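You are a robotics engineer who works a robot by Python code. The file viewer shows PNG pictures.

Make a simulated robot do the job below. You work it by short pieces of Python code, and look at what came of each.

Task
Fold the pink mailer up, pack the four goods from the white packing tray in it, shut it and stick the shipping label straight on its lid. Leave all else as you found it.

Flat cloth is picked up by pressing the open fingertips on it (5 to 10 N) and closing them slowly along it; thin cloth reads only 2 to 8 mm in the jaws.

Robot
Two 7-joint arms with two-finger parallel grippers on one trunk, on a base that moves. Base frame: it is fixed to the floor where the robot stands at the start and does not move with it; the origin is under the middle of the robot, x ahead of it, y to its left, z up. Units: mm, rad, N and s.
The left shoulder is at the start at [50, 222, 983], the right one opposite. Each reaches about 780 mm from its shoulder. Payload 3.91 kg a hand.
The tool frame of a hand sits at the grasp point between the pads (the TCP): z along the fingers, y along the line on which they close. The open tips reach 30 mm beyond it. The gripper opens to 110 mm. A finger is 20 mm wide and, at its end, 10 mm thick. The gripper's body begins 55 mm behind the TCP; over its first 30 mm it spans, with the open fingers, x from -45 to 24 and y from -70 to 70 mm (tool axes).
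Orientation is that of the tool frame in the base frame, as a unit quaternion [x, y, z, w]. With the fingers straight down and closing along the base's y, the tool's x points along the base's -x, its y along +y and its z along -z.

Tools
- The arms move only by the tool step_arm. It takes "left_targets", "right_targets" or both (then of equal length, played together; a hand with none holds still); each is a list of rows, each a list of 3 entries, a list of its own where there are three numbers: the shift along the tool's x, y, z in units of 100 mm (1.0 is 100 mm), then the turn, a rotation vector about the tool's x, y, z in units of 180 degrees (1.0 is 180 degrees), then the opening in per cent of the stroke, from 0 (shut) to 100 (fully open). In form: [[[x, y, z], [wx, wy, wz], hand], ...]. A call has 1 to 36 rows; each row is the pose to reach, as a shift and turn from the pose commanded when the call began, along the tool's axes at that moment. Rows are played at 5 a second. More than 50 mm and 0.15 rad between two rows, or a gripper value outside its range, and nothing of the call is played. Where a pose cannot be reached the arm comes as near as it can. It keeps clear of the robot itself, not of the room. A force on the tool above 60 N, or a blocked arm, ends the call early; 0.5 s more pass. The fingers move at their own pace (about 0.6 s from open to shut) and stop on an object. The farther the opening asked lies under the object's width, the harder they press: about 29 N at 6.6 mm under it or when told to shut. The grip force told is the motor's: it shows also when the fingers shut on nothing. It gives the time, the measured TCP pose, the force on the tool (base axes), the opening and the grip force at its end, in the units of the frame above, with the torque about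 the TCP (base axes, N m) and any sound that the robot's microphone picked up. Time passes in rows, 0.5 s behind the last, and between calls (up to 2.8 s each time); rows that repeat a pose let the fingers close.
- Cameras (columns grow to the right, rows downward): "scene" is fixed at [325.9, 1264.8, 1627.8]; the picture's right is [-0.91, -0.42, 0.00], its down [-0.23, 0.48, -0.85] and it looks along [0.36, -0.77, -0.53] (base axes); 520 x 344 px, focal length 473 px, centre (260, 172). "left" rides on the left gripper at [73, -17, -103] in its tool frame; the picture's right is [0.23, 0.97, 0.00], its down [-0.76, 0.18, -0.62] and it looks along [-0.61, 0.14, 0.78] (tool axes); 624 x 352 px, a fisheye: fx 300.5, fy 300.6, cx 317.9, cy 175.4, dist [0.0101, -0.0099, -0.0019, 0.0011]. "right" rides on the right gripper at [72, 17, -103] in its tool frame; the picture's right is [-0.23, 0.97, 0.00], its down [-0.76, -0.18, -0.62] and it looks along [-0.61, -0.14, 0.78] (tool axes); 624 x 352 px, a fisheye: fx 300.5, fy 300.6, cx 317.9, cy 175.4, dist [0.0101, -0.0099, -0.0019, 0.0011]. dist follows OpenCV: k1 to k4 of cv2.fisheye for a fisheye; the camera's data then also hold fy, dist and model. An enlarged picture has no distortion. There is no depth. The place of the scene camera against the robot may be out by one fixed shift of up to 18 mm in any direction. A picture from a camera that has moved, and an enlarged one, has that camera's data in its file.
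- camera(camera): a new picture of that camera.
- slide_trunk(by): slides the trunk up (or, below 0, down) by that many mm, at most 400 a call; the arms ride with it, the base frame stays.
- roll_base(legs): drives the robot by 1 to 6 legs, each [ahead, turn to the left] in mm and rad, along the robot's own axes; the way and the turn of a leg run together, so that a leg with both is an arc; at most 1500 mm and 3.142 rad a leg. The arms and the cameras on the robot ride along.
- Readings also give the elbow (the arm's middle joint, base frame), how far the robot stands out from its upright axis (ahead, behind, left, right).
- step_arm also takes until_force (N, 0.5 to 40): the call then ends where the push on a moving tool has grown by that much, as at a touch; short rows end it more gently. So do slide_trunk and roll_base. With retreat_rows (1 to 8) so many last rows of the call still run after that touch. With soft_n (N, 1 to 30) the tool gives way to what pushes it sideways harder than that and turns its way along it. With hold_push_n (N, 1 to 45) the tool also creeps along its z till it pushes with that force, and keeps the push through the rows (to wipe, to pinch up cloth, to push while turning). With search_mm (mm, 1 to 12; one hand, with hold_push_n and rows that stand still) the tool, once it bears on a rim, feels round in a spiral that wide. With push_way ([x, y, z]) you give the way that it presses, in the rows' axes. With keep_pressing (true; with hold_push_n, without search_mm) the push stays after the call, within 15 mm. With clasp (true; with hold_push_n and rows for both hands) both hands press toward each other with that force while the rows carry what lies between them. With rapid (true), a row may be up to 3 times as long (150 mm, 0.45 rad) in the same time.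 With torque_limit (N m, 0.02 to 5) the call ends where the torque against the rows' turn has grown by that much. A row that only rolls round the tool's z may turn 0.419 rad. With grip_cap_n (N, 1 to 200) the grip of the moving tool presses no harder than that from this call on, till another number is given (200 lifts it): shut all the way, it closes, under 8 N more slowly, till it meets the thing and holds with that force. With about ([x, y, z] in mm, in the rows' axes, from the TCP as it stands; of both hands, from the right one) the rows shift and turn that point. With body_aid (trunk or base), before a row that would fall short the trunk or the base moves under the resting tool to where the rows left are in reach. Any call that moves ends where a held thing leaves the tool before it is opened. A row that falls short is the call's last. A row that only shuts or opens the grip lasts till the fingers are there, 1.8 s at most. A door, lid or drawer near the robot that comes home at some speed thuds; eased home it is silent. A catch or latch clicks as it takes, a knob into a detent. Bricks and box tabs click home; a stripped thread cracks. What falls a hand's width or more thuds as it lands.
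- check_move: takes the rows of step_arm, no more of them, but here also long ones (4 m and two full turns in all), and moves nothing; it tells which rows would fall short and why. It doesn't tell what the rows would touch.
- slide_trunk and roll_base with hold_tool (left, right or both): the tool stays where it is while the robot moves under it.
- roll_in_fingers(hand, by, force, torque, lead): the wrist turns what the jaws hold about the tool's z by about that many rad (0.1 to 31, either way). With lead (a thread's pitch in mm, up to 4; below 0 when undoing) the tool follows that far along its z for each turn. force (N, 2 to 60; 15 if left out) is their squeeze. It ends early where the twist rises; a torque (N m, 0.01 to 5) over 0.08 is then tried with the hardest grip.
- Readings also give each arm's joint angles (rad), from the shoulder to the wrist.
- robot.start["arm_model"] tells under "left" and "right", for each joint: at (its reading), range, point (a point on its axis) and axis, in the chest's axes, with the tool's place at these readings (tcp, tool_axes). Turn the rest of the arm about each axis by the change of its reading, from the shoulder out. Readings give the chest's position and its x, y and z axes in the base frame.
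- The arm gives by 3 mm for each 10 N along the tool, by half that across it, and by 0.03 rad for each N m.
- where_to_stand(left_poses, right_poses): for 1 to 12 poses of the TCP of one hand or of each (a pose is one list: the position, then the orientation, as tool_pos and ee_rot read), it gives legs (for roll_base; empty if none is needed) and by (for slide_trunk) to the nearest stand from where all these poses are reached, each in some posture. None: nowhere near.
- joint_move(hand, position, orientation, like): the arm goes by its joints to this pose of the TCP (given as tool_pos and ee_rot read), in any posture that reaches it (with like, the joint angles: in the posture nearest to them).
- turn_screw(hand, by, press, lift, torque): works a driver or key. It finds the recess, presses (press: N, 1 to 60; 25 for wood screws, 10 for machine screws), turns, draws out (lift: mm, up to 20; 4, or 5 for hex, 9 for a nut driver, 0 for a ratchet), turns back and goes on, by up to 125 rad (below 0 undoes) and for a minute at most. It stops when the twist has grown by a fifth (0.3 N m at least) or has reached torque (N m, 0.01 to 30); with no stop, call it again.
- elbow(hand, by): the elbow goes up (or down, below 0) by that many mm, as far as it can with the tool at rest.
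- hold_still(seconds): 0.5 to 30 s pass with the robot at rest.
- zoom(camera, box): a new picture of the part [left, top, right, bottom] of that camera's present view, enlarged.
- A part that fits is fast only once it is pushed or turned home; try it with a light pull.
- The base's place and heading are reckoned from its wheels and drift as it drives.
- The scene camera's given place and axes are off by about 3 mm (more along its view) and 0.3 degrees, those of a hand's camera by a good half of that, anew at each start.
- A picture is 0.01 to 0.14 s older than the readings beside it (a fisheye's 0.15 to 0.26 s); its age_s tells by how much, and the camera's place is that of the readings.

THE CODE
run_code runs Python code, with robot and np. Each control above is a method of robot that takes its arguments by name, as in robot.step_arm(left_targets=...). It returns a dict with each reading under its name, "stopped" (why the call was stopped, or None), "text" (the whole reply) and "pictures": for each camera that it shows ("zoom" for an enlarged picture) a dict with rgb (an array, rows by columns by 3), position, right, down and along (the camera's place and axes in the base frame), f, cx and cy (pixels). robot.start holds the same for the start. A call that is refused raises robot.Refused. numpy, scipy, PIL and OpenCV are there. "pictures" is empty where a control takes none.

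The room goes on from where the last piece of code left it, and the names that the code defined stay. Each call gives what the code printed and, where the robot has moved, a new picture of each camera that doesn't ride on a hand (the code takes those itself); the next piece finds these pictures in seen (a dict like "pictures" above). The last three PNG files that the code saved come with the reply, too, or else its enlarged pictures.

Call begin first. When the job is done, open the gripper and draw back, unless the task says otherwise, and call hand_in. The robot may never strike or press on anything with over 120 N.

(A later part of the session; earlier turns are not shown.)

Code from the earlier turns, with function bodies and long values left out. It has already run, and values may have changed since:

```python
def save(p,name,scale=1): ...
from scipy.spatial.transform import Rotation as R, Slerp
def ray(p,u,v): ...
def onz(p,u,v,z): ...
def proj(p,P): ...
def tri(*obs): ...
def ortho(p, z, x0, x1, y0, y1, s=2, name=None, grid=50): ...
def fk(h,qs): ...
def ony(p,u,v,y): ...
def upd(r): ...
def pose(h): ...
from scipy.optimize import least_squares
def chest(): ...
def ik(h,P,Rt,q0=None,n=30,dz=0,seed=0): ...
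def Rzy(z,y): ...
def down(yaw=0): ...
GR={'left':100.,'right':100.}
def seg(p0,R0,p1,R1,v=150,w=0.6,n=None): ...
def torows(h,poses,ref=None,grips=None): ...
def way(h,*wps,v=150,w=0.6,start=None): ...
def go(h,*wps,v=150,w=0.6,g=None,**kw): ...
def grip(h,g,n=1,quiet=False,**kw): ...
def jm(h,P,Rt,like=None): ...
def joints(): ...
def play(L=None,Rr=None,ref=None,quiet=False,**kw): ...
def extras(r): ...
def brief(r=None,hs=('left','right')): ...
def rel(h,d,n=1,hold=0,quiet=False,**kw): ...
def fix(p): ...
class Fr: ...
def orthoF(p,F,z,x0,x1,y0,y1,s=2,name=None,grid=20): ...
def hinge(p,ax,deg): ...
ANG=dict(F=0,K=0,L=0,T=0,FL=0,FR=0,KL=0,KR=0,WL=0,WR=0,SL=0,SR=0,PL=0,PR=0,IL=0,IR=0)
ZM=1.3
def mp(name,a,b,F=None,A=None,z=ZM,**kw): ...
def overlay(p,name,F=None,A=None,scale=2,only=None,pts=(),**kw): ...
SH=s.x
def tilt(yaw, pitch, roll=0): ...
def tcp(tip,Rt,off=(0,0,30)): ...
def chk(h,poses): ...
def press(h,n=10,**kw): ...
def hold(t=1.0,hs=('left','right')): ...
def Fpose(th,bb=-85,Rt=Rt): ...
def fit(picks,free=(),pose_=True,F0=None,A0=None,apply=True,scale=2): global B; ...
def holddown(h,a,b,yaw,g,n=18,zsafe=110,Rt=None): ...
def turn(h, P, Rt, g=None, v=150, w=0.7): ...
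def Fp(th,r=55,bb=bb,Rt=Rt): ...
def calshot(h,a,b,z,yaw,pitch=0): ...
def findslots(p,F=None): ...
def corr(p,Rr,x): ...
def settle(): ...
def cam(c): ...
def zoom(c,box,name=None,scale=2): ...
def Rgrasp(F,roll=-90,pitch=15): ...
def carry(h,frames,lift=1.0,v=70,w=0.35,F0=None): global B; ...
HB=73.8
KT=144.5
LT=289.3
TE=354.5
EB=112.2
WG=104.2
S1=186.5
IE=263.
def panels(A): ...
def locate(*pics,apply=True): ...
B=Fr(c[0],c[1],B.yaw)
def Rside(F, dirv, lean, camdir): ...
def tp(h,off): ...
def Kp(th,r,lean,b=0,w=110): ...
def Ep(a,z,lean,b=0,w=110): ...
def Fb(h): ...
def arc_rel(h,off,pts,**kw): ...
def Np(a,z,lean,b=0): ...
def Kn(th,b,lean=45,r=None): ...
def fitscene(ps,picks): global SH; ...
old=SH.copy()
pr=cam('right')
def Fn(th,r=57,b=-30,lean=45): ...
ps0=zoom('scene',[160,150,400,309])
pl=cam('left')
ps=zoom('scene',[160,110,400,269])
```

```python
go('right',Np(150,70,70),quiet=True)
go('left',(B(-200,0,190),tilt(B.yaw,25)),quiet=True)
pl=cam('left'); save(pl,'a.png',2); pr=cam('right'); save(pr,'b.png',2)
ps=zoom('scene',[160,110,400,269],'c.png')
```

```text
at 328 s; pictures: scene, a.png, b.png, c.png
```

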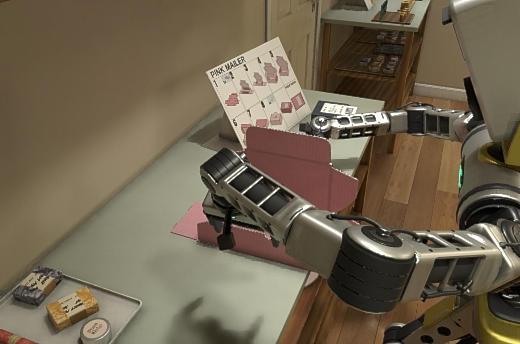

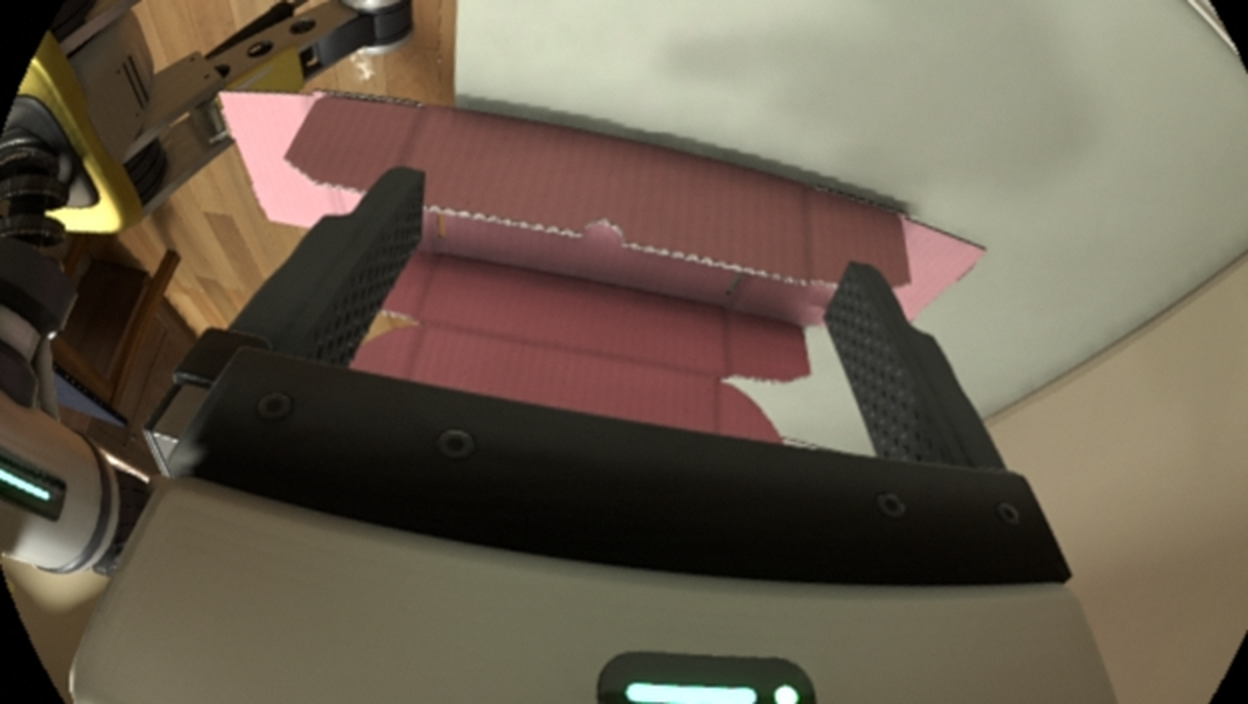

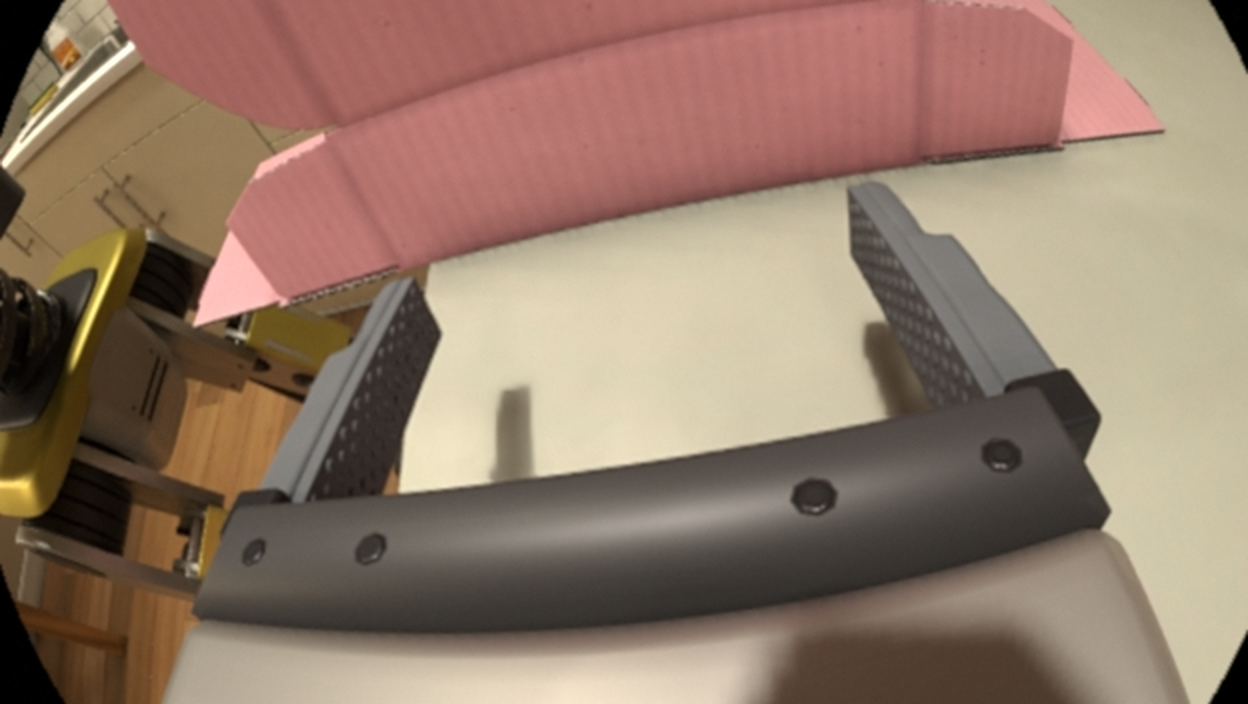

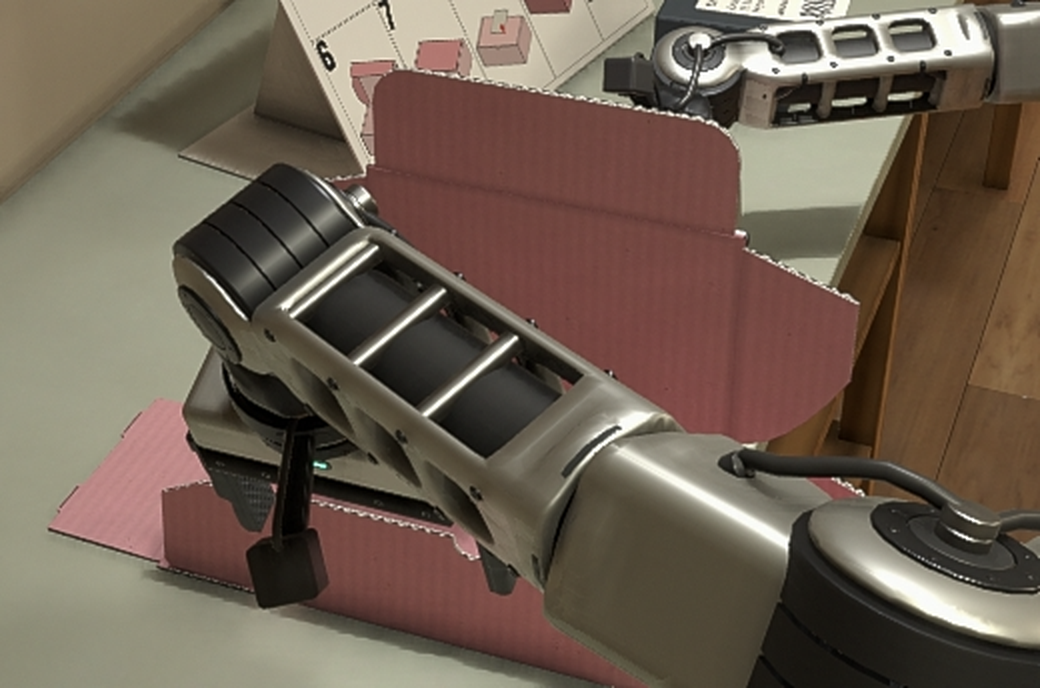

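```python
ANG.update(F=95,K=98)
fit([(pl,(220,93),'IR',-68.7,-IE),(pl,(986,248),'IL',-68.7,IE),(pl,(285,158),'FR',-127.5,-182.5),(pl,(585,236),'F',-145,-11),(pl,(622,244),'F',-145,11),(pl,(809,373),'KL',127.5,182.5),(pl,(722,379),'K',KT,106),(pl,(418,323),'K',KT,-106),
     (pr,(1163,130),'IL',68.7,IE),(pr,(196,325),'IR',68.7,-IE),(pr,(1072,40),'KL',127.5,182.5),(pr,(227,222),'KR',127.5,-182.5),(pr,(335,128),'K',KT,-106),
     (ps,(368,167),'L',LT,WG),(ps,(748,234),'L',LT,-WG),(ps,(859,304),'WR',261,-166.3),(ps,(163,490),'FL',-127.5,182.5),(ps,(397,71),'T',TE,82)],['F','K','L','T'])
overlay(pl,'a.png')
```

```text
Fr(671.0,445.8,-85.82) {'F': np.float64(92.7), 'K': np.float64(100.7), 'L': np.float64(-4.3), 'T': np.float64(1.8)} res [2.4 1.8 1.9 2.2 0.9 2.7 3.1 3.  0.6 1.6 2.7 1.2 1.9 1.5 2.1 1.  1.8 0.3]
at 328 s; pictures: a.png
```

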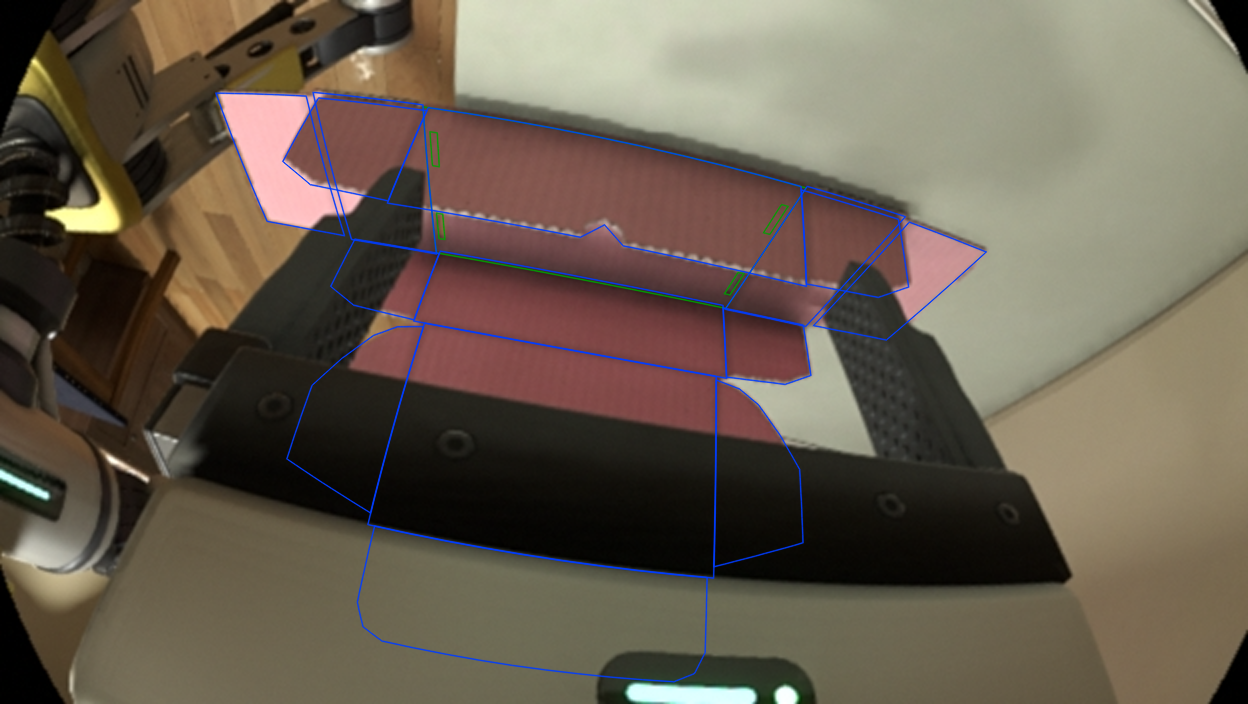

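```python
GR['right']=100
go('right',([600,60,1010],tilt(-45,-20)),quiet=True)
go('left',(B(-25,0,130),down(B.yaw)),g=100,quiet=True)
go('left',B(-22,0,45),quiet=True); go('left',B(-2,0,39),v=30,quiet=True)
go('left',B(-2,0,25),v=12,until_force=3,quiet=True); rel('left',[0,0,-6],hold=2)
def leanabout(h,offp,axis,angs,dz=0,**kw):
    p,Rr=pose(h); c=p+Rr.apply(offp); out=[]
    for t in angs:
        Rt=R.from_rotvec(np.array(axis)*np.radians(t))*Rr; out.append((c-Rt.apply(offp)+[0,0,dz],Rt))
    return play(**{('L' if h=='left' else 'Rr'):out},**kw)
chk('left',[(tcp(B(6,0,2.5),tilt(B.yaw,-38),(-8,0,30)),tilt(B.yaw,-38))])
```

```text
>> ["stopped in row 5 (left hand): the force on the tool changed by as much as was asked; the commanded pose now lies on the row's line, as far along as the tool got"]
t=337
 l p=[671.7 446.4 893.4] z=[-0.0, -0.01, -1.0] y=[1.0, 0.08, -0.0] F=[-1.2  1.  12.9] T=[0.12, 0.11, -0.05] w=109.5 g=0
every row is in reach
at 337 s; pictures: scene
```

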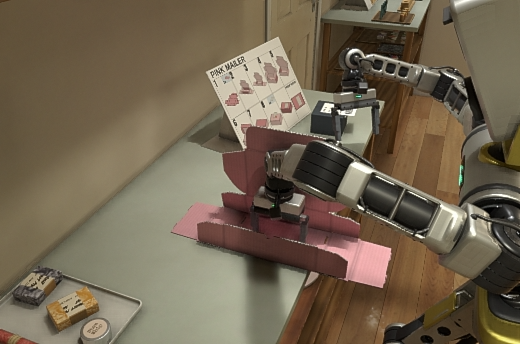

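```python
ax=B.d(0,1,0)
leanabout('left',(-8,0,30),ax,list(np.linspace(3,37,12))+[37]*3)
ps0=zoom('scene',[160,110,400,269],'a.png')
leanabout('left',(-8,0,30),ax,-np.linspace(3,37,12))
rel('left',[0,0,15],quiet=True); go('left',B(-25,0,50),quiet=True)
ps=zoom('scene',[160,110,400,269]); overlay(ps,'b.png',A=dict(ANG,K=88,L=-4)); pr=cam('right'); overlay(pr,'c.png',A=dict(ANG,K=88,L=-4))
```

```text
t=340
 l p=[674.2 426.7 892.1] z=[-0.05, 0.6, -0.8] y=[1.0, 0.08, 0.0] F=[ 0.2 -2.2 16.1] T=[0.01, 0.32, -0.05] w=110.0 g=0
 r p=[ 599.9   60.4 1010.7] z=[-0.24, 0.24, -0.94] y=[0.71, 0.7, -0.0] F=[-0.5  0.2 -1. ] T=[0.02, -0.02, -0.01] w=110.1 g=0
t=343
 l p=[671.2 445.8 894. ] z=[0.0, -0.01, -1.0] y=[1.0, 0.08, 0.0] F=[ 1.7 -1.7 10.8] T=[-0.02, 0.27, 0.07] w=109.9 g=0
 r p=[ 600.3   60.5 1010.8] z=[-0.24, 0.24, -0.94] y=[0.71, 0.7, -0.0] F=[ 0.3 -0.6 -0.1] T=[-0.03, 0.01, 0.0] w=110.1 g=0
at 345 s; pictures: scene, a.png, b.png, c.png
```

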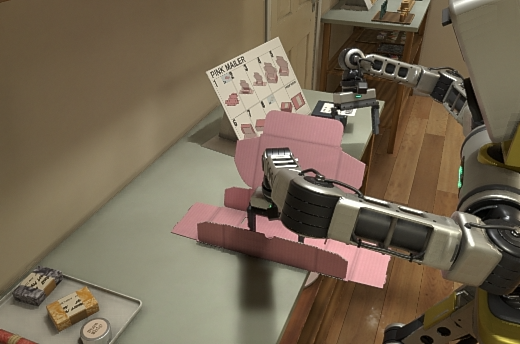

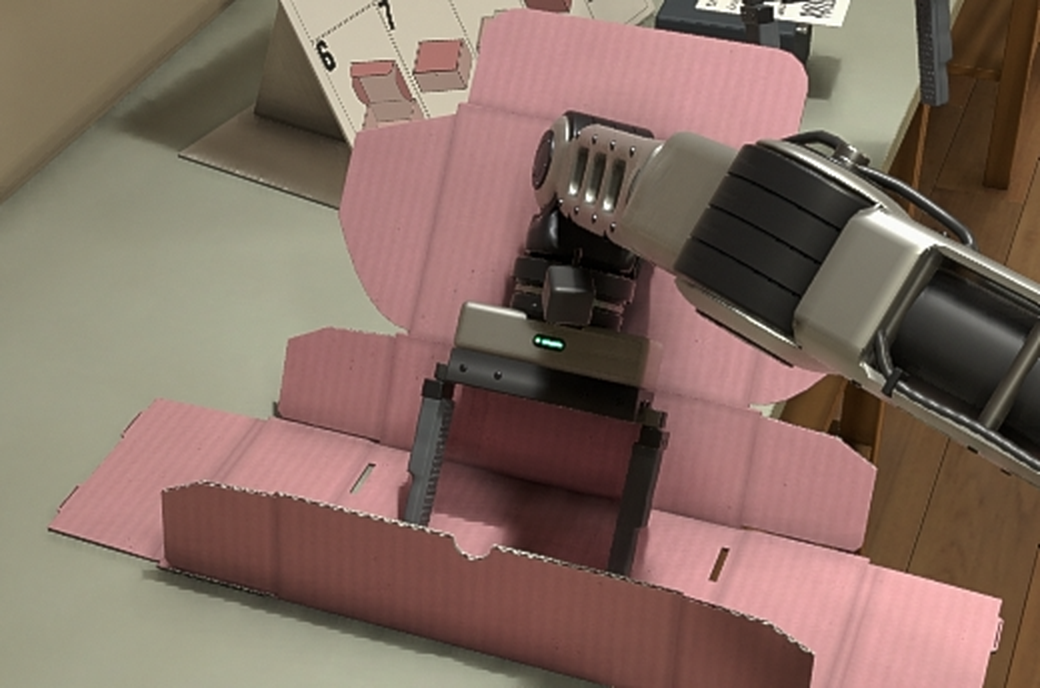

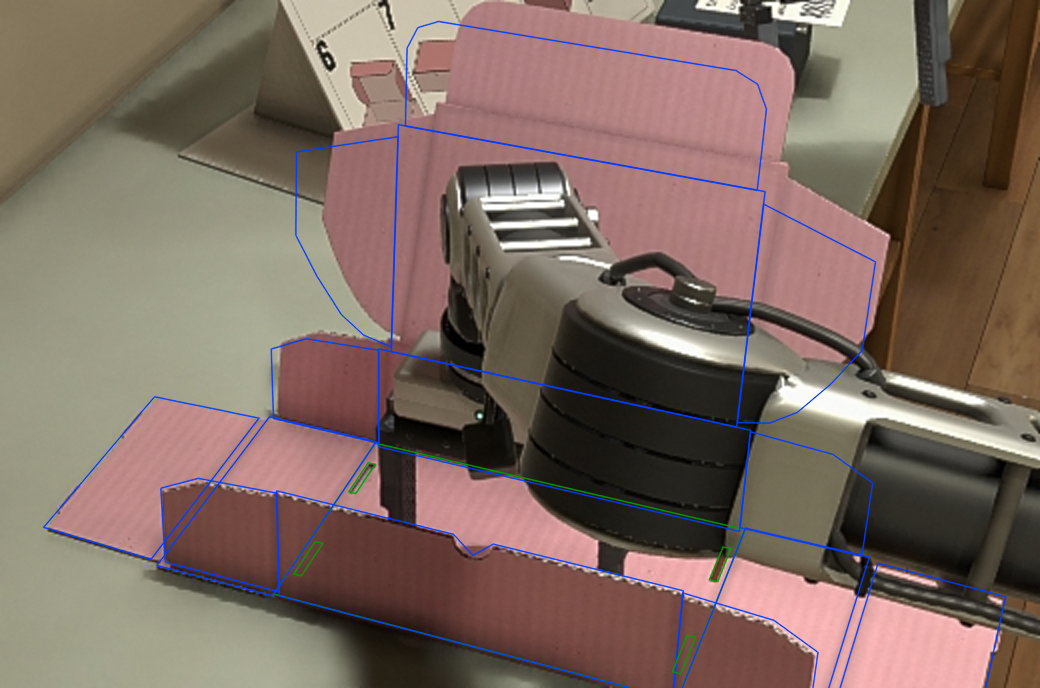

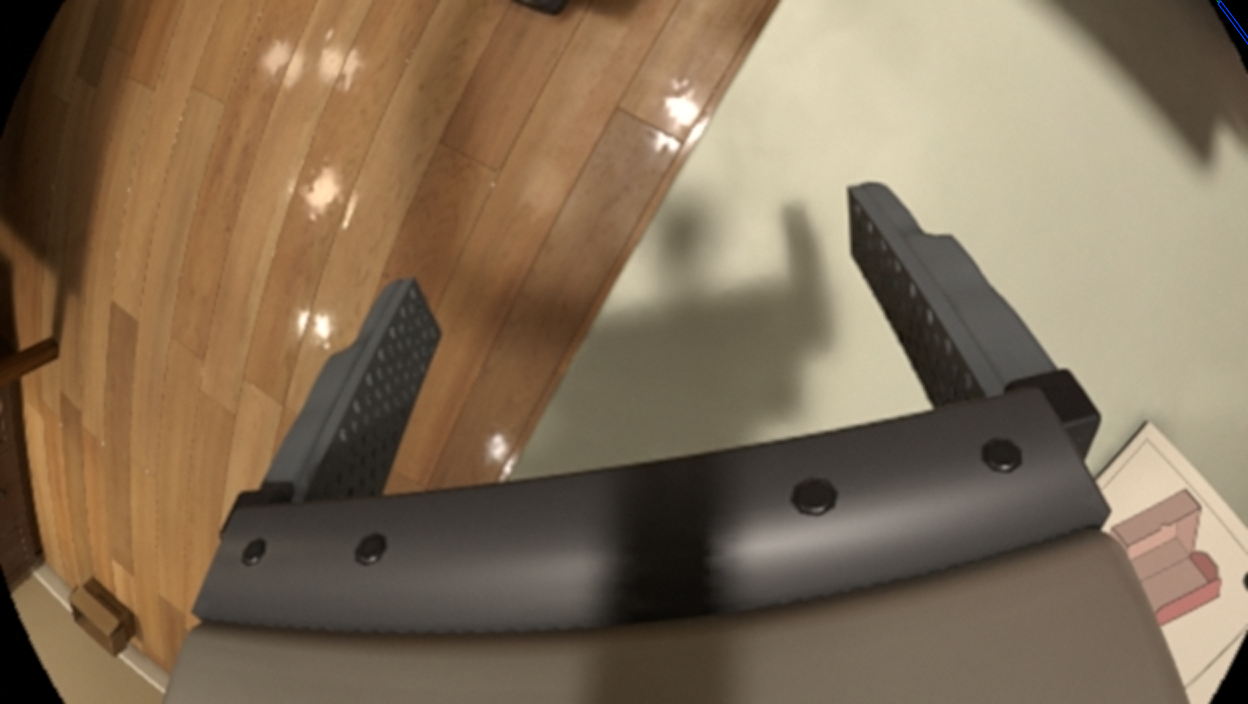

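```python
fit([(ps0,(289,340),'KL',127.5,182.5),(ps0,(877,467),'KR',127.5,-182.5),(ps0,(458,103),'L',LT,WG)],['K','L'],pose_=False,apply=False)
fit([(ps,(283,345),'KL',127.5,182.5),(ps,(438,103),'L',LT,WG),(ps,(787,162),'L',LT,-WG),(ps,(335,132),'WL',261,166.3)],['K','L'],pose_=False)
go('left',B(-57,0,40),v=60,quiet=True); go('left',B(-57,0,25),v=12,until_force=3,quiet=True); rel('left',[0,0,-6],hold=2)
leanabout('left',(8,0,30),ax,list(-np.linspace(2,13,6))+[-13]*2)
ps0=zoom('scene',[160,170,400,329]); overlay(ps0,'a.png',A=dict(ANG,F=80))
leanabout('left',(8,0,30),ax,np.linspace(2,13,4),quiet=True)
rel('left',[0,0,12],quiet=True); go('left',B(-28,0,40),v=60,quiet=True); go('left',B(-28,0,25),v=12,until_force=3,quiet=True); press('left',28)
pl=cam('left'); overlay(pl,'b.png',A=dict(ANG,F=88))
```

```text
Fr(671.0,445.8,-85.82) {'K': np.float64(65.1), 'L': np.float64(-10.9)} res [2.5 1.1 1.1]
Fr(671.0,445.8,-85.82) {'K': np.float64(77.6), 'L': np.float64(-13.9)} res [3.4 1.1 1.1 1. ]
  >> ["stopped in row 6 (left hand): the force on the tool changed by as much as was asked; the commanded pose now lies on the row's line, as far along as the tool got"]
t=348
 l p=[668.4 501.5 893. ] z=[0.0, -0.01, -1.0] y=[1.0, 0.08, 0.0] F=[ 0.1 -0.1 12.4] T=[0.08, 0.06, -0.04] w=109.6 g=0
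t=350
 l p=[668.3 508.5 894.8] z=[0.02, -0.23, -0.97] y=[1.0, 0.08, 0.0] F=[-0.5  0.  11.2] T=[0.01, 0.07, 0.0] w=109.6 g=0
 r p=[ 600.3   60.6 1008.9] z=[-0.24, 0.24, -0.94] y=[0.71, 0.71, -0.0] F=[ 0.5  0.6 -0.6] T=[-0.01, -0.03, 0.01] w=110.1 g=0
  >> ["stopped in row 5 (left hand): the force on the tool changed by as much as was asked; the commanded pose now lies on the row's line, as far along as the tool got"]
t=356
 l p=[670.4 472.  892.1] z=[0.0, -0.01, -1.0] y=[1.0, 0.08, -0.0] F=[-4.2  3.8 27.6] T=[0.2, 0.28, -0.03] w=110.0 g=0
at 357 s; pictures: scene, a.png, b.png
```

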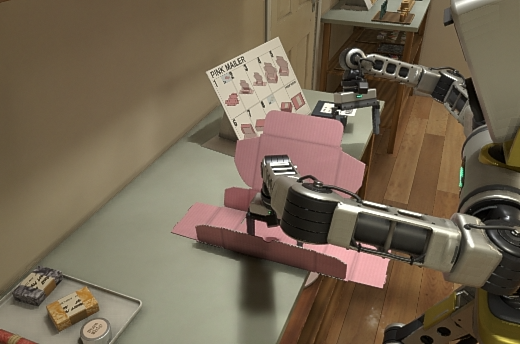

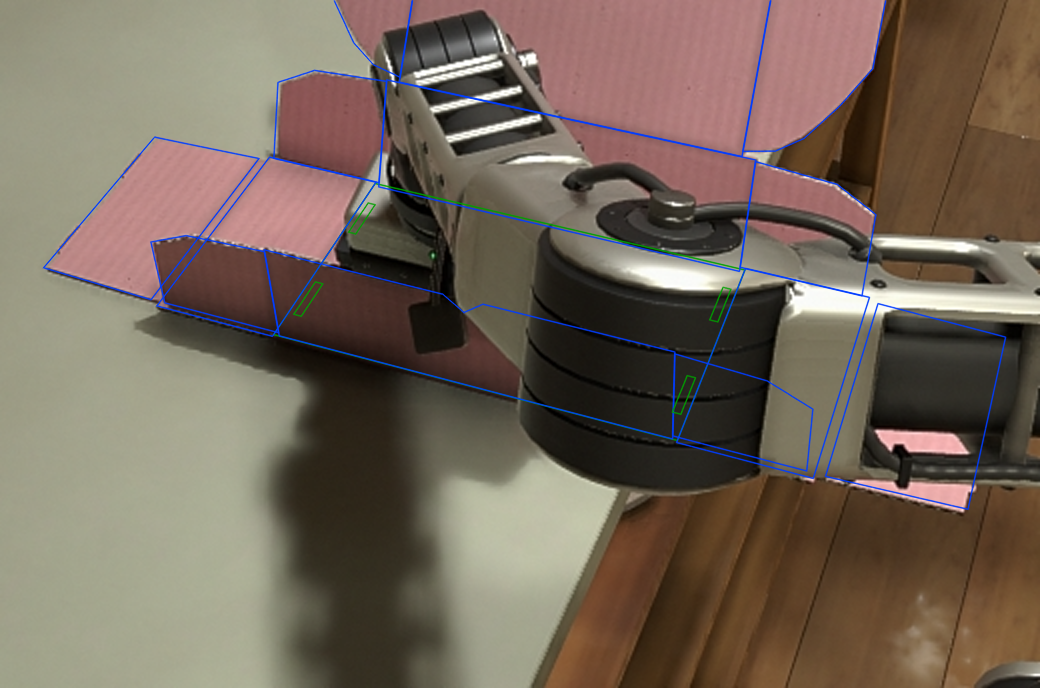

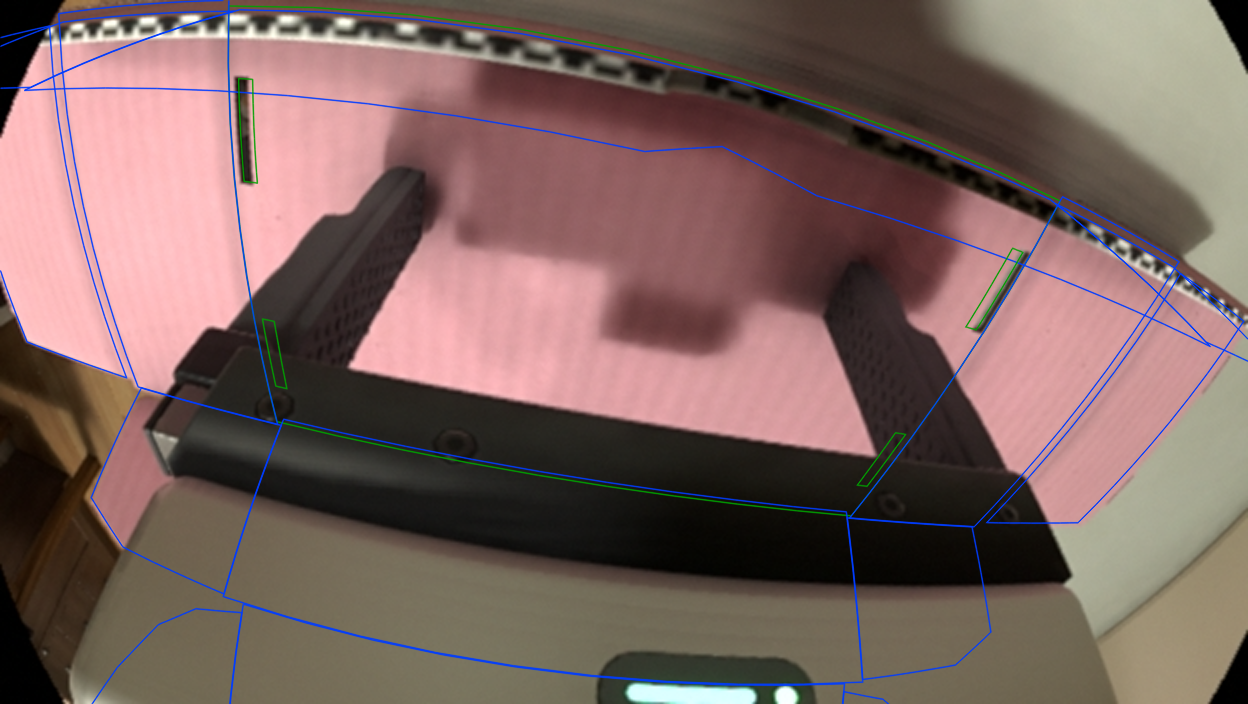

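```python
fit([(pl,(242,77),'B',-54.3,-109.3),(pl,(248,184),'B',-24.3,-109.3),(pl,(1026,253),'B',-54.3,109.3),(pl,(978,330),'B',-24.3,109.3),(pl,(668,80),'F',-145,-11),(pl,(857,136),'F',-145,11)],['F'])
GR['right']=0
go('right',Np(260,80,65),quiet=True); go('right',Np(130,58,68),quiet=True)
def Kmeas(name='a.png',**kw):
    pr=cam('right'); overlay(pr,name,A=dict(ANG,**kw)); return pr
go('right',Kn(72,0,68,r=57),v=60,quiet=True)
play(Rr=[Kn(t,0,68,r=57) for t in range(75,97,3)]+[Kn(96,0,68,r=57)]*2,quiet=True); print(tp('right',(10,0,28)),Fb('right'))
go('right',Np(125,58,68),v=60,quiet=True)
pr=Kmeas(K=90); ps=zoom('scene',[160,110,400,269]); overlay(ps,'b.png',A=dict(ANG,K=90))
```

```text
Fr(672.0,446.4,-85.78) {'F': np.float64(82.2)} res [1.9 1.8 1.9 1.4 0.5 1.1]
[66.6 -1.8 58.1] [-0.3  0.8  0.5]
at 366 s; pictures: scene, a.png, b.png
```

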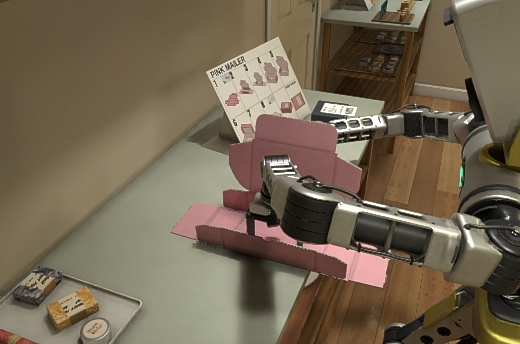

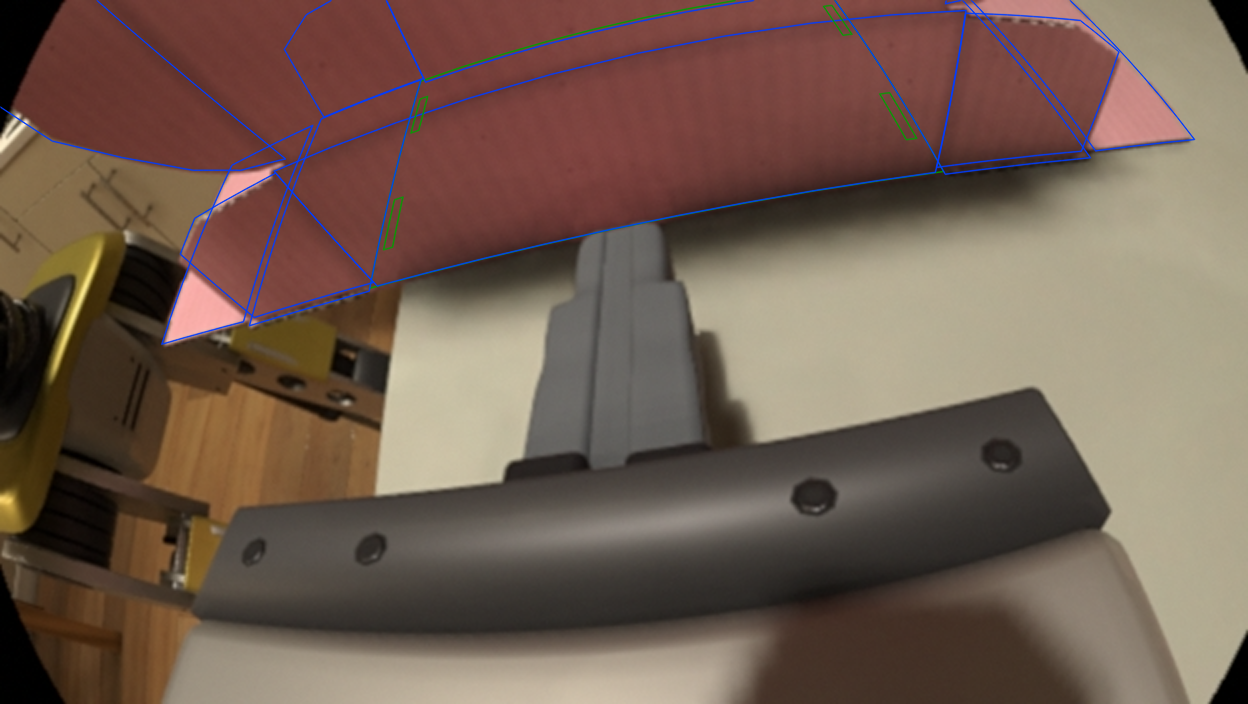

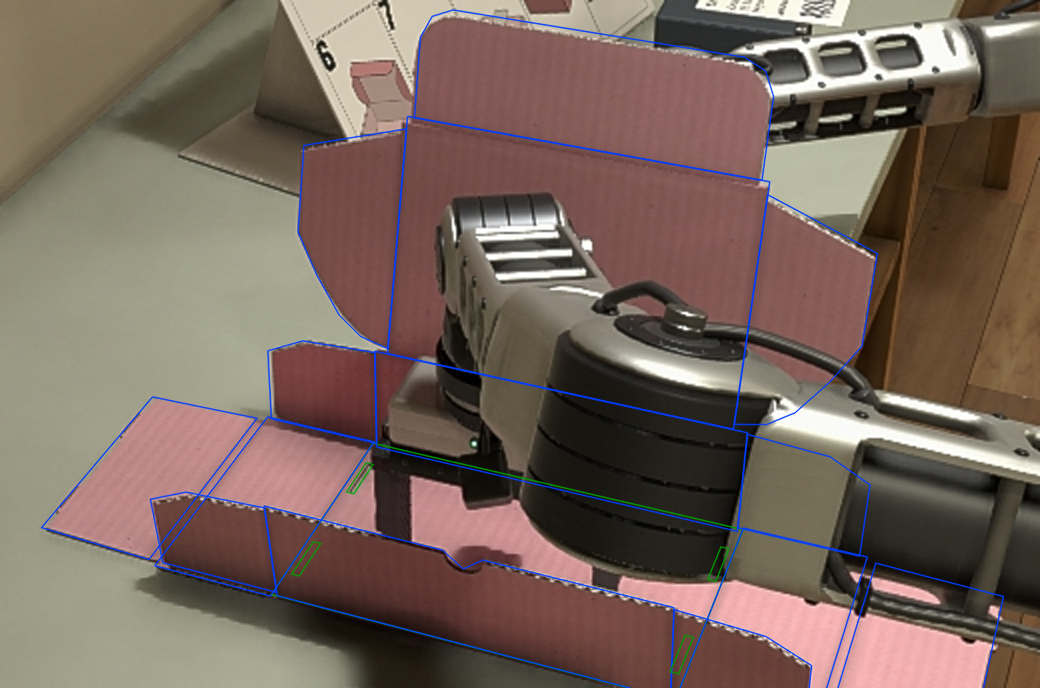

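```python
ANG.update(K=90,L=-14)
go('right',Np(230,90,60),quiet=True); go('right',([590,50,1020],down(-45)),quiet=True)
rel('left',[0,0,100],n=4,quiet=True)
go('left',(B(-80,0,135),down(B.yaw-90)),g=45,quiet=True); joints()
go('left',B(-78,0,50),v=80,quiet=True)
GR['left']=0
go('left',B(-74.5,0,50),v=10,quiet=True); grip('left',0,n=2)
overlay(cam('left'),'a.png',A=dict(ANG,F=90))
carry('left',[Fr(680,420,-45),Fr(672,395,3.6)],v=60,w=0.3)
overlay(cam('left'),'b.png',A=dict(ANG,F=90)); joints()
```

```text
left [1.861, 0.476, -1.785, 1.538, -1.304, 1.499, 1.035] [488.7, 751.8, 1195.4]
right [1.429, 1.333, -1.112, 1.946, -1.48, 1.887, -1.67] [365.8, -106.5, 1119.9]
t=378
 l p=[664.9 521.5 908.7] z=[0.0, -0.0, -1.0] y=[0.07, -1.0, 0.0] F=[ 0.8 -0.2  0.4] T=[0.04, -0.06, 0.0] w=2.8 g=29
 r p=[ 593.3   52.4 1020.3] z=[-0.01, -0.0, -1.0] y=[0.71, 0.71, -0.01] F=[ 0.  -0.6 -0.7] T=[0.0, 0.01, -0.03] w=0.2 g=23
t=385
 l p=[595.3 387.3 908.8] z=[0.0, 0.0, -1.0] y=[1.0, 0.07, 0.0] F=[-0.4  0.4  0.2] T=[-0.03, 0.01, -0.01] w=2.7 g=29
 r p=[ 593.3   52.4 1020.3] z=[-0.01, -0.0, -1.0] y=[0.71, 0.71, -0.01] F=[-0.6  0.3  1. ] T=[0.0, -0.02, 0.0] w=0.2 g=22
left [1.796, 0.122, -1.901, 1.635, -1.36, 1.264, 3.018] [521.4, 654.5, 1184.6]
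right [1.44, 1.333, -1.117, 1.944, -1.477, 1.89, -1.67] [367.4, -106.5, 1117.6]
at 385 s; pictures: scene, a.png, b.png
```

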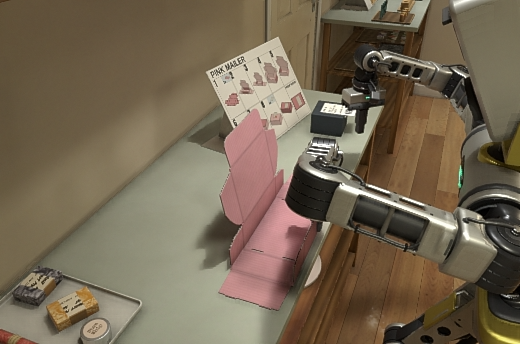

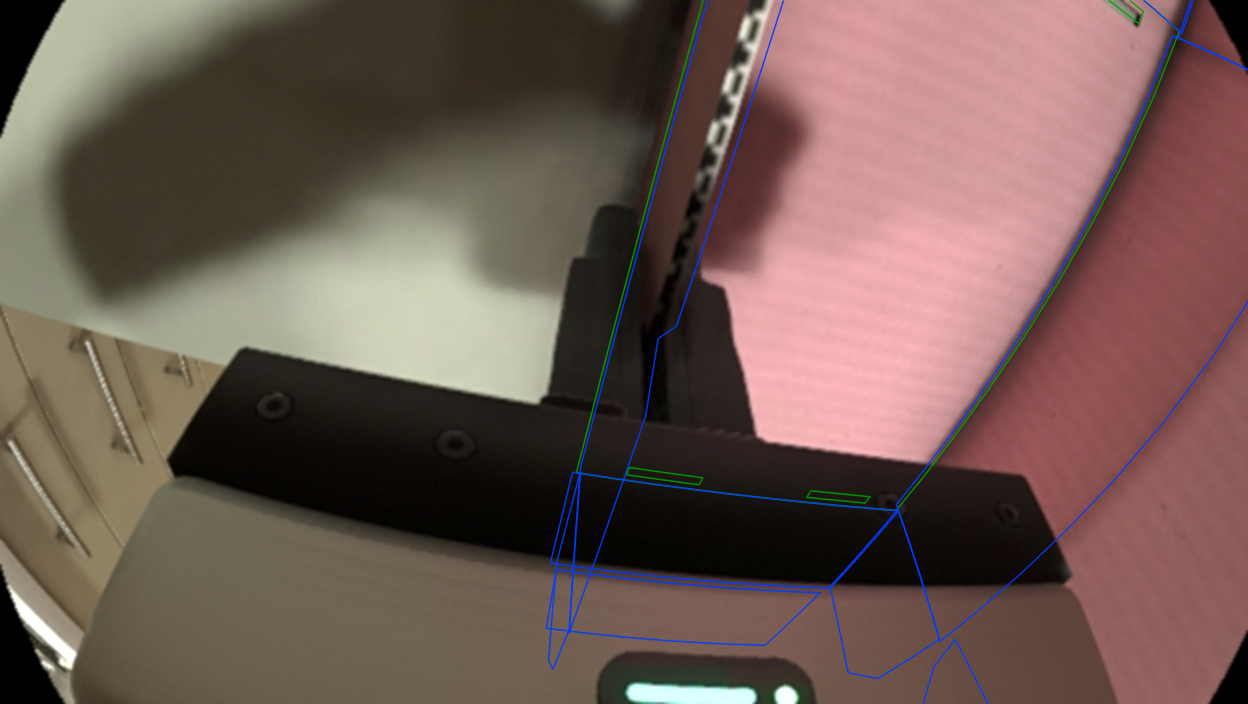

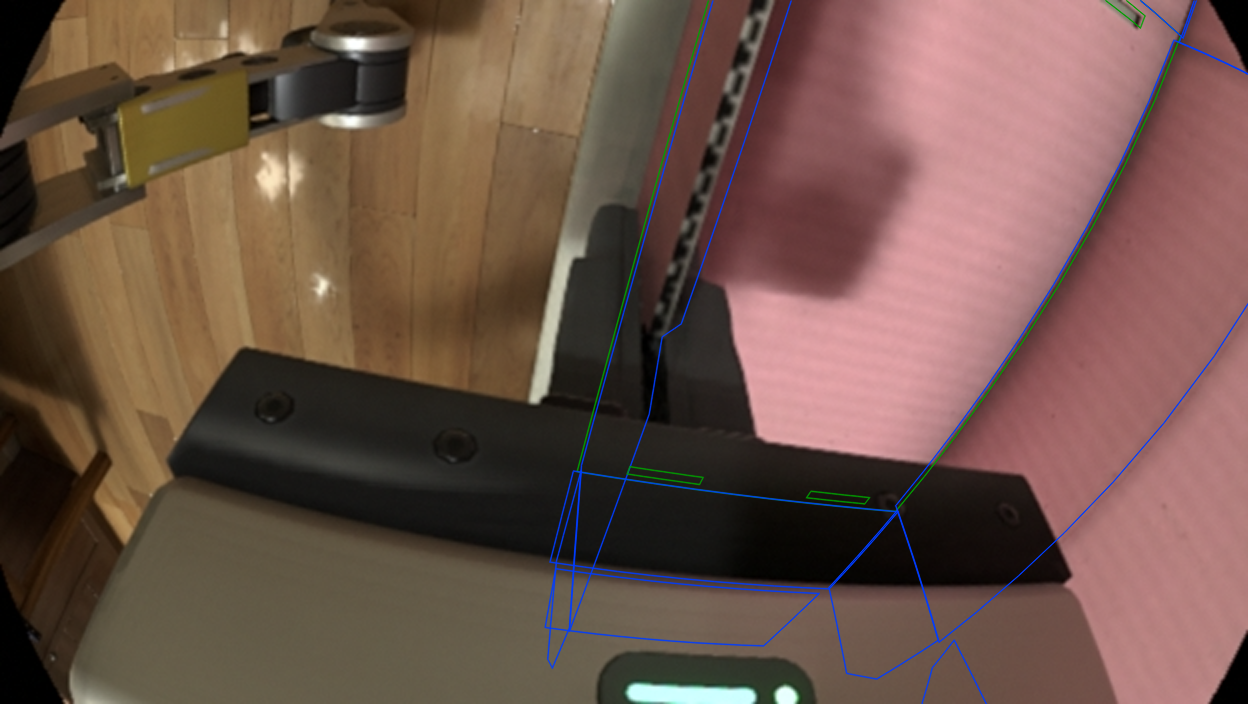

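```python
grip('left',30,quiet=True); rel('left',[0,0,90],n=4,quiet=True)
P=B(-60,20,150)
go('left',(P,down(183)),(P,down(93)),(P,down(B.yaw)),g=100,w=0.72,quiet=True)
go('left',B(-10,30,130),quiet=True)
pl=cam('left'); ANG['F']=88; locate(pl); overlay(pl,'a.png')
def boxpts(x0,x1,y0,y1,z0,z1,d=6):
    g=[np.linspace(a,b,max(2,int(np.ceil((b-a)/d))+1)) for a,b in ((x0,x1),(y0,y1),(z0,z1))]
    P=np.stack(np.meshgrid(*g,indexing='ij'),-1).reshape(-1,3)
    m=(np.isclose(P[:,0],x0)|np.isclose(P[:,0],x1)|np.isclose(P[:,1],y0)|np.isclose(P[:,1],y1)|np.isclose(P[:,2],z0)|np.isclose(P[:,2],z1))
    return P[m]
def cylpts(r,z0,z1,d=8):
    t=np.linspace(0,2*np.pi,int(2*np.pi*r/d),endpoint=False); z=np.arange(z0,z1+.1,d)
    return np.array([(r*np.cos(a),r*np.sin(a),zz) for a in t for zz in z])
_G={}
def gparts(h,w):
    if (h,w) not in _G:
        cy=-19 if h=='left' else 19
        _G[h,w]=dict(f1=np.vstack([boxpts(-10,10,w/2,w/2+10,5,29,4),boxpts(-11,11,w/2,w/2+16,-55,5,5)]),
                f2=np.vstack([boxpts(-10,10,-w/2-10,-w/2,5,29,4),boxpts(-11,11,-w/2-16,-w/2,-55,5,5)]),
                body=np.vstack([boxpts(-28,24,-70,70,-85,-55),boxpts(-28,24,-58,58,-115,-85),boxpts(-47,-28,-25,25,-115,-70)]),
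                wrist=cylpts(46,-235,-115),camera=np.vstack([boxpts(66,98,cy-17,cy+17,-130,-96),boxpts(40,80,cy-5,cy+5,-150,-125)]))
    return _G[h,w]
def polydist(Q,poly):
    poly=np.array(poly,float); a=poly; b=np.roll(poly,-1,0); ab=b-a
    t=np.clip(((Q[:,None,:2]-a)*ab).sum(-1)/(ab**2).sum(-1),0,1); d=np.linalg.norm(Q[:,None,:2]-a-t[...,None]*ab,axis=-1).min(1)
    x,y=Q[:,0:1],Q[:,1:2]; cond=((a[:,1]>y)!=(b[:,1]>y))&(x<a[:,0]+(y-a[:,1])*ab[:,0]/np.where(ab[:,1]==0,1e-9,ab[:,1]))
    d[cond.sum(1)%2==1]=0
    return np.hypot(d,Q[:,2]-ZM)-1.3
def clear(h,ps,w=0,A=None,thr=8,skip=(),other=None):
    A=A or ANG; Pn=panels(A); out={}; p,Rr=ps
    for part,pts in gparts(h,int(w)).items():
        Q=B.inv(p+Rr.apply(pts))
        if Q[:,2].min()<thr and 'table' not in skip: out[part+'/table']=round(Q[:,2].min())
        for n,(T,poly) in Pn.items():
            if n.startswith('slot') or n in skip or (part[0]=='f' and 'f/'+n in skip): continue
            Ql=(Q-T[:3,3])@T[:3,:3]
            if np.abs(Ql[:,2]-ZM).min()>thr+2: continue
            d=polydist(Ql[np.abs(Ql[:,2]-ZM)<thr+2],poly).min()
            if d<thr: out[part+'/'+n]=round(d)
    if other:
        from scipy.spatial import cKDTree
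        h2,(p2,R2),w2=other; t=cKDTree(np.vstack([p2+R2.apply(v) for v in gparts(h2,int(w2)).values()]))
        d=t.query(np.vstack([p+Rr.apply(v) for v in gparts(h,int(w)).values()]))[0].min()
        if d<30: out['otherhand']=round(d)
    return out
def earpose(e,phi,lean,yawoff=0,r=50,z=18):
    # e: 'FR','FL','KR','KL'; tip centre 11 mm outside the ear's face
    sa=-1 if e[0]=='F' else 1; sb=1 if e[1]=='L' else -1; t=np.radians(phi)
    d=np.array([-sa*np.sin(t),sb*np.cos(t)]); n=np.array([sa*np.cos(t),sb*np.sin(t)])
    c=np.array([sa*HB,sb*EB])+r*d+11*n
    Rt=tilt(B.yaw+sb*90+yawoff,-lean)   # camera on the upper, inner side
    Rt=Rt*R.from_euler('z',0,degrees=True)
    return c,Rt
def earpose(e,phi,lean,psi,r=50,z=18):
    # gripper leans out to the side; psi: heading of the hand (camera opposite), in the box frame
    sa=-1 if e[0]=='F' else 1; sb=1 if e[1]=='L' else -1; t=np.radians(phi)
    d=np.array([-sa*np.sin(t),sb*np.cos(t)]); n=np.array([sa*np.cos(t),sb*np.sin(t)])
    c=np.array([sa*HB,sb*EB])+r*d+11.5*n
    Rt=R.from_rotvec(B.d(1,0,0)*np.radians(-sb*lean))*down(B.yaw+psi)
    return (tcp(B(c[0],c[1],z),Rt,(0,0,26)),Rt)
hp=(B(-10,45,32.5),down(B.yaw))
for e,lean in (('FR',0),('KR',40),('KR',50)):
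    for phi in (-5,20,45,70,90,110,130):
        print(e,lean,phi,clear('right',earpose(e,phi,lean,0),A=dict(ANG,**{e:max(phi,0)}),skip=('table','f/'+e),other=('left',hp,110)))
```

```text
3 slots
Fr(671.5,391.8,3.89) {} res [0.3 0.3 0.1]
FR 0 -5 {}
FR 0 20 {}
FR 0 45 {}
FR 0 70 {}
FR 0 90 {'otherhand': 29}
FR 0 110 {'otherhand': 11}
FR 0 130 {'otherhand': 1}
KR 40 -5 {'f2/SR': 8, 'body/WR': -1}
KR 40 20 {'f2/SR': 7, 'body/WR': 1}
KR 40 45 {'f2/SR': 7}
KR 40 70 {'f2/SR': 7}
KR 40 90 {'f2/SR': 7}
KR 40 110 {'f2/B': 7, 'f2/SR': 7}
KR 40 130 {'f2/B': 7, 'body/WR': 4}
KR 50 -5 {'f2/SR': 7}
KR 50 20 {'f2/SR': 6}
KR 50 45 {'f2/SR': 6}
KR 50 70 {'f2/SR': 6}
KR 50 90 {'f2/SR': 6}
KR 50 110 {'f2/B': 6, 'f2/SR': 7}
KR 50 130 {'f2/B': 6, 'body/WR': 5}
at 396 s; pictures: scene, a.png
```

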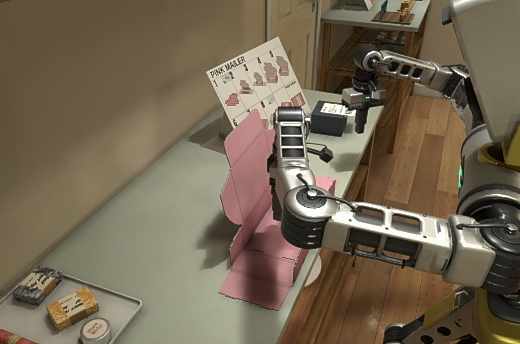

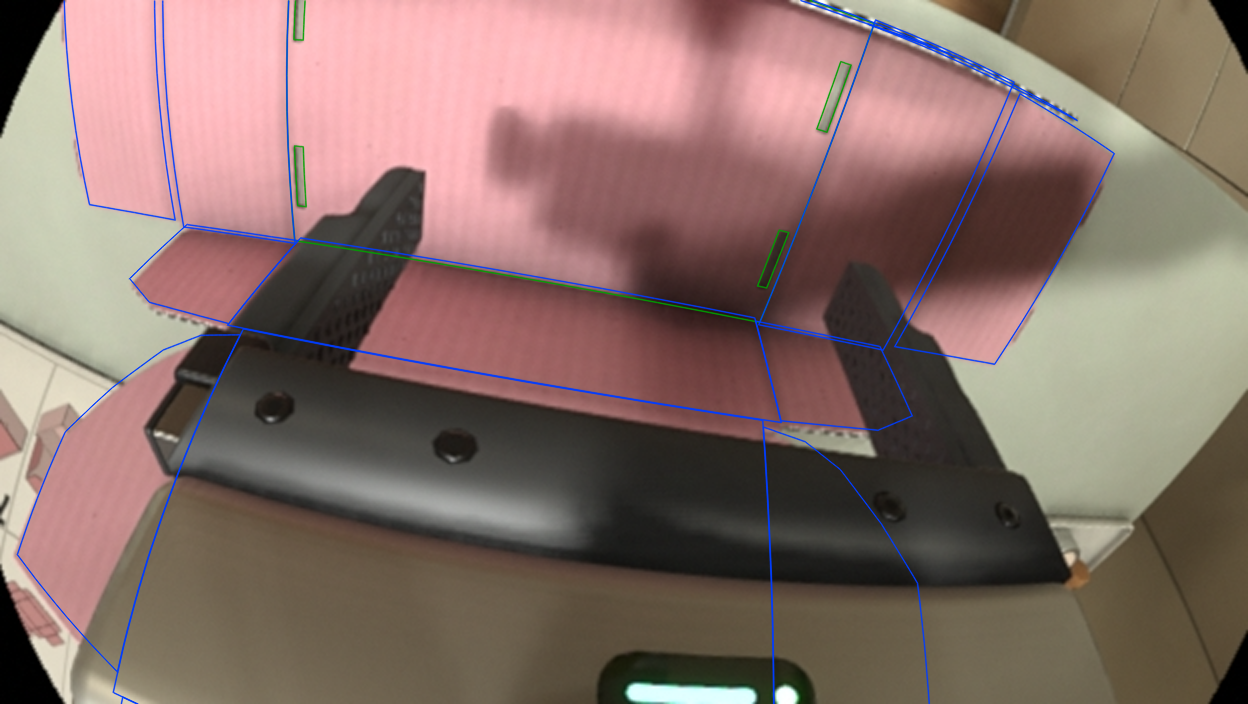

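```python
ANG.update(K=88)
holddown('left',-5,40,0,100,n=20,zsafe=60)
hp=pose('left')
def earpath(e,phis,lean,psi=0,r=50,z=22): return [earpose(e,p,lean,psi,r,z) for p in phis]
for e,lean in (('FR',35),('KR',50)):
    ps_=earpath(e,(-20,0,45,90,132),lean)
    print(e,[clear('right',q_,A=dict(ANG,**{e:max(ph,0)}),skip=('f/'+e,),other=('left',hp,110)) for q_,ph in zip(ps_,(-20,0,45,90,132))])
    chk('right',[(ps_[0][0]+[0,0,90],ps_[0][1])]+ps_)
```

```text
>> ["stopped in row 7 (left hand): the force on the tool changed by as much as was asked; the commanded pose now lies on the row's line, as far along as the tool got"]
t=401
 l p=[663.4 431.1 892.9] z=[0.0, 0.0, -1.0] y=[-0.07, 1.0, -0.0] F=[-3.   3.1 20.4] T=[0.11, 0.09, 0.01] w=109.7 g=0
FR [{}, {}, {}, {}, {}]
every row is in reach
KR [{'body/WR': 7}, {}, {}, {}, {'body/WR': 8}]
right hand would fall short: row 2 (row 2: joint 7 at its end (1 is at the shoulder); short by 3.0 mm and 0.0 rad; another posture of the arm reaches the last pose; with body_aid the robot looks for a place from which the rows are in reach)
at 401 s; pictures: scene
```

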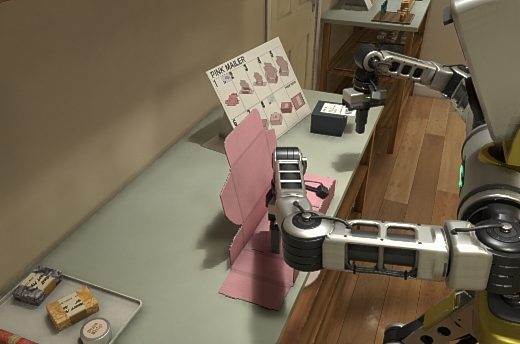

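```python
def pl_(h,ps_,**kw): return play(**{('L' if h=='left' else 'Rr'):ps_},**kw)
GR['right']=0
p0=earpose('FR',-20,35,0,z=22)
go('right',(p0[0]+[0,0,100],p0[1]),quiet=True); go('right',p0,quiet=True)
pl_('right',earpath('FR',np.arange(-12,91,6),35),quiet=True); print(Fb('right'))
pl_('right',earpath('FR',list(np.arange(95,136,5))+[135]*2,35),quiet=True); print(Fb('right'))
pl0=cam('left'); overlay(pl0,'a.png',A=dict(ANG,FR=135))
pl_('right',earpath('FR',np.arange(128,60,-8),35),quiet=True)
pl=cam('left'); overlay(pl,'b.png',A=dict(ANG,FR=90)); overlay(cam('right'),'c.png',A=dict(ANG,FR=90))
```

```text
[-0.1 -0.2  0.5]
[ 0.4 -1.5 -0.9]
at 414 s; pictures: scene, a.png, b.png, c.png
```

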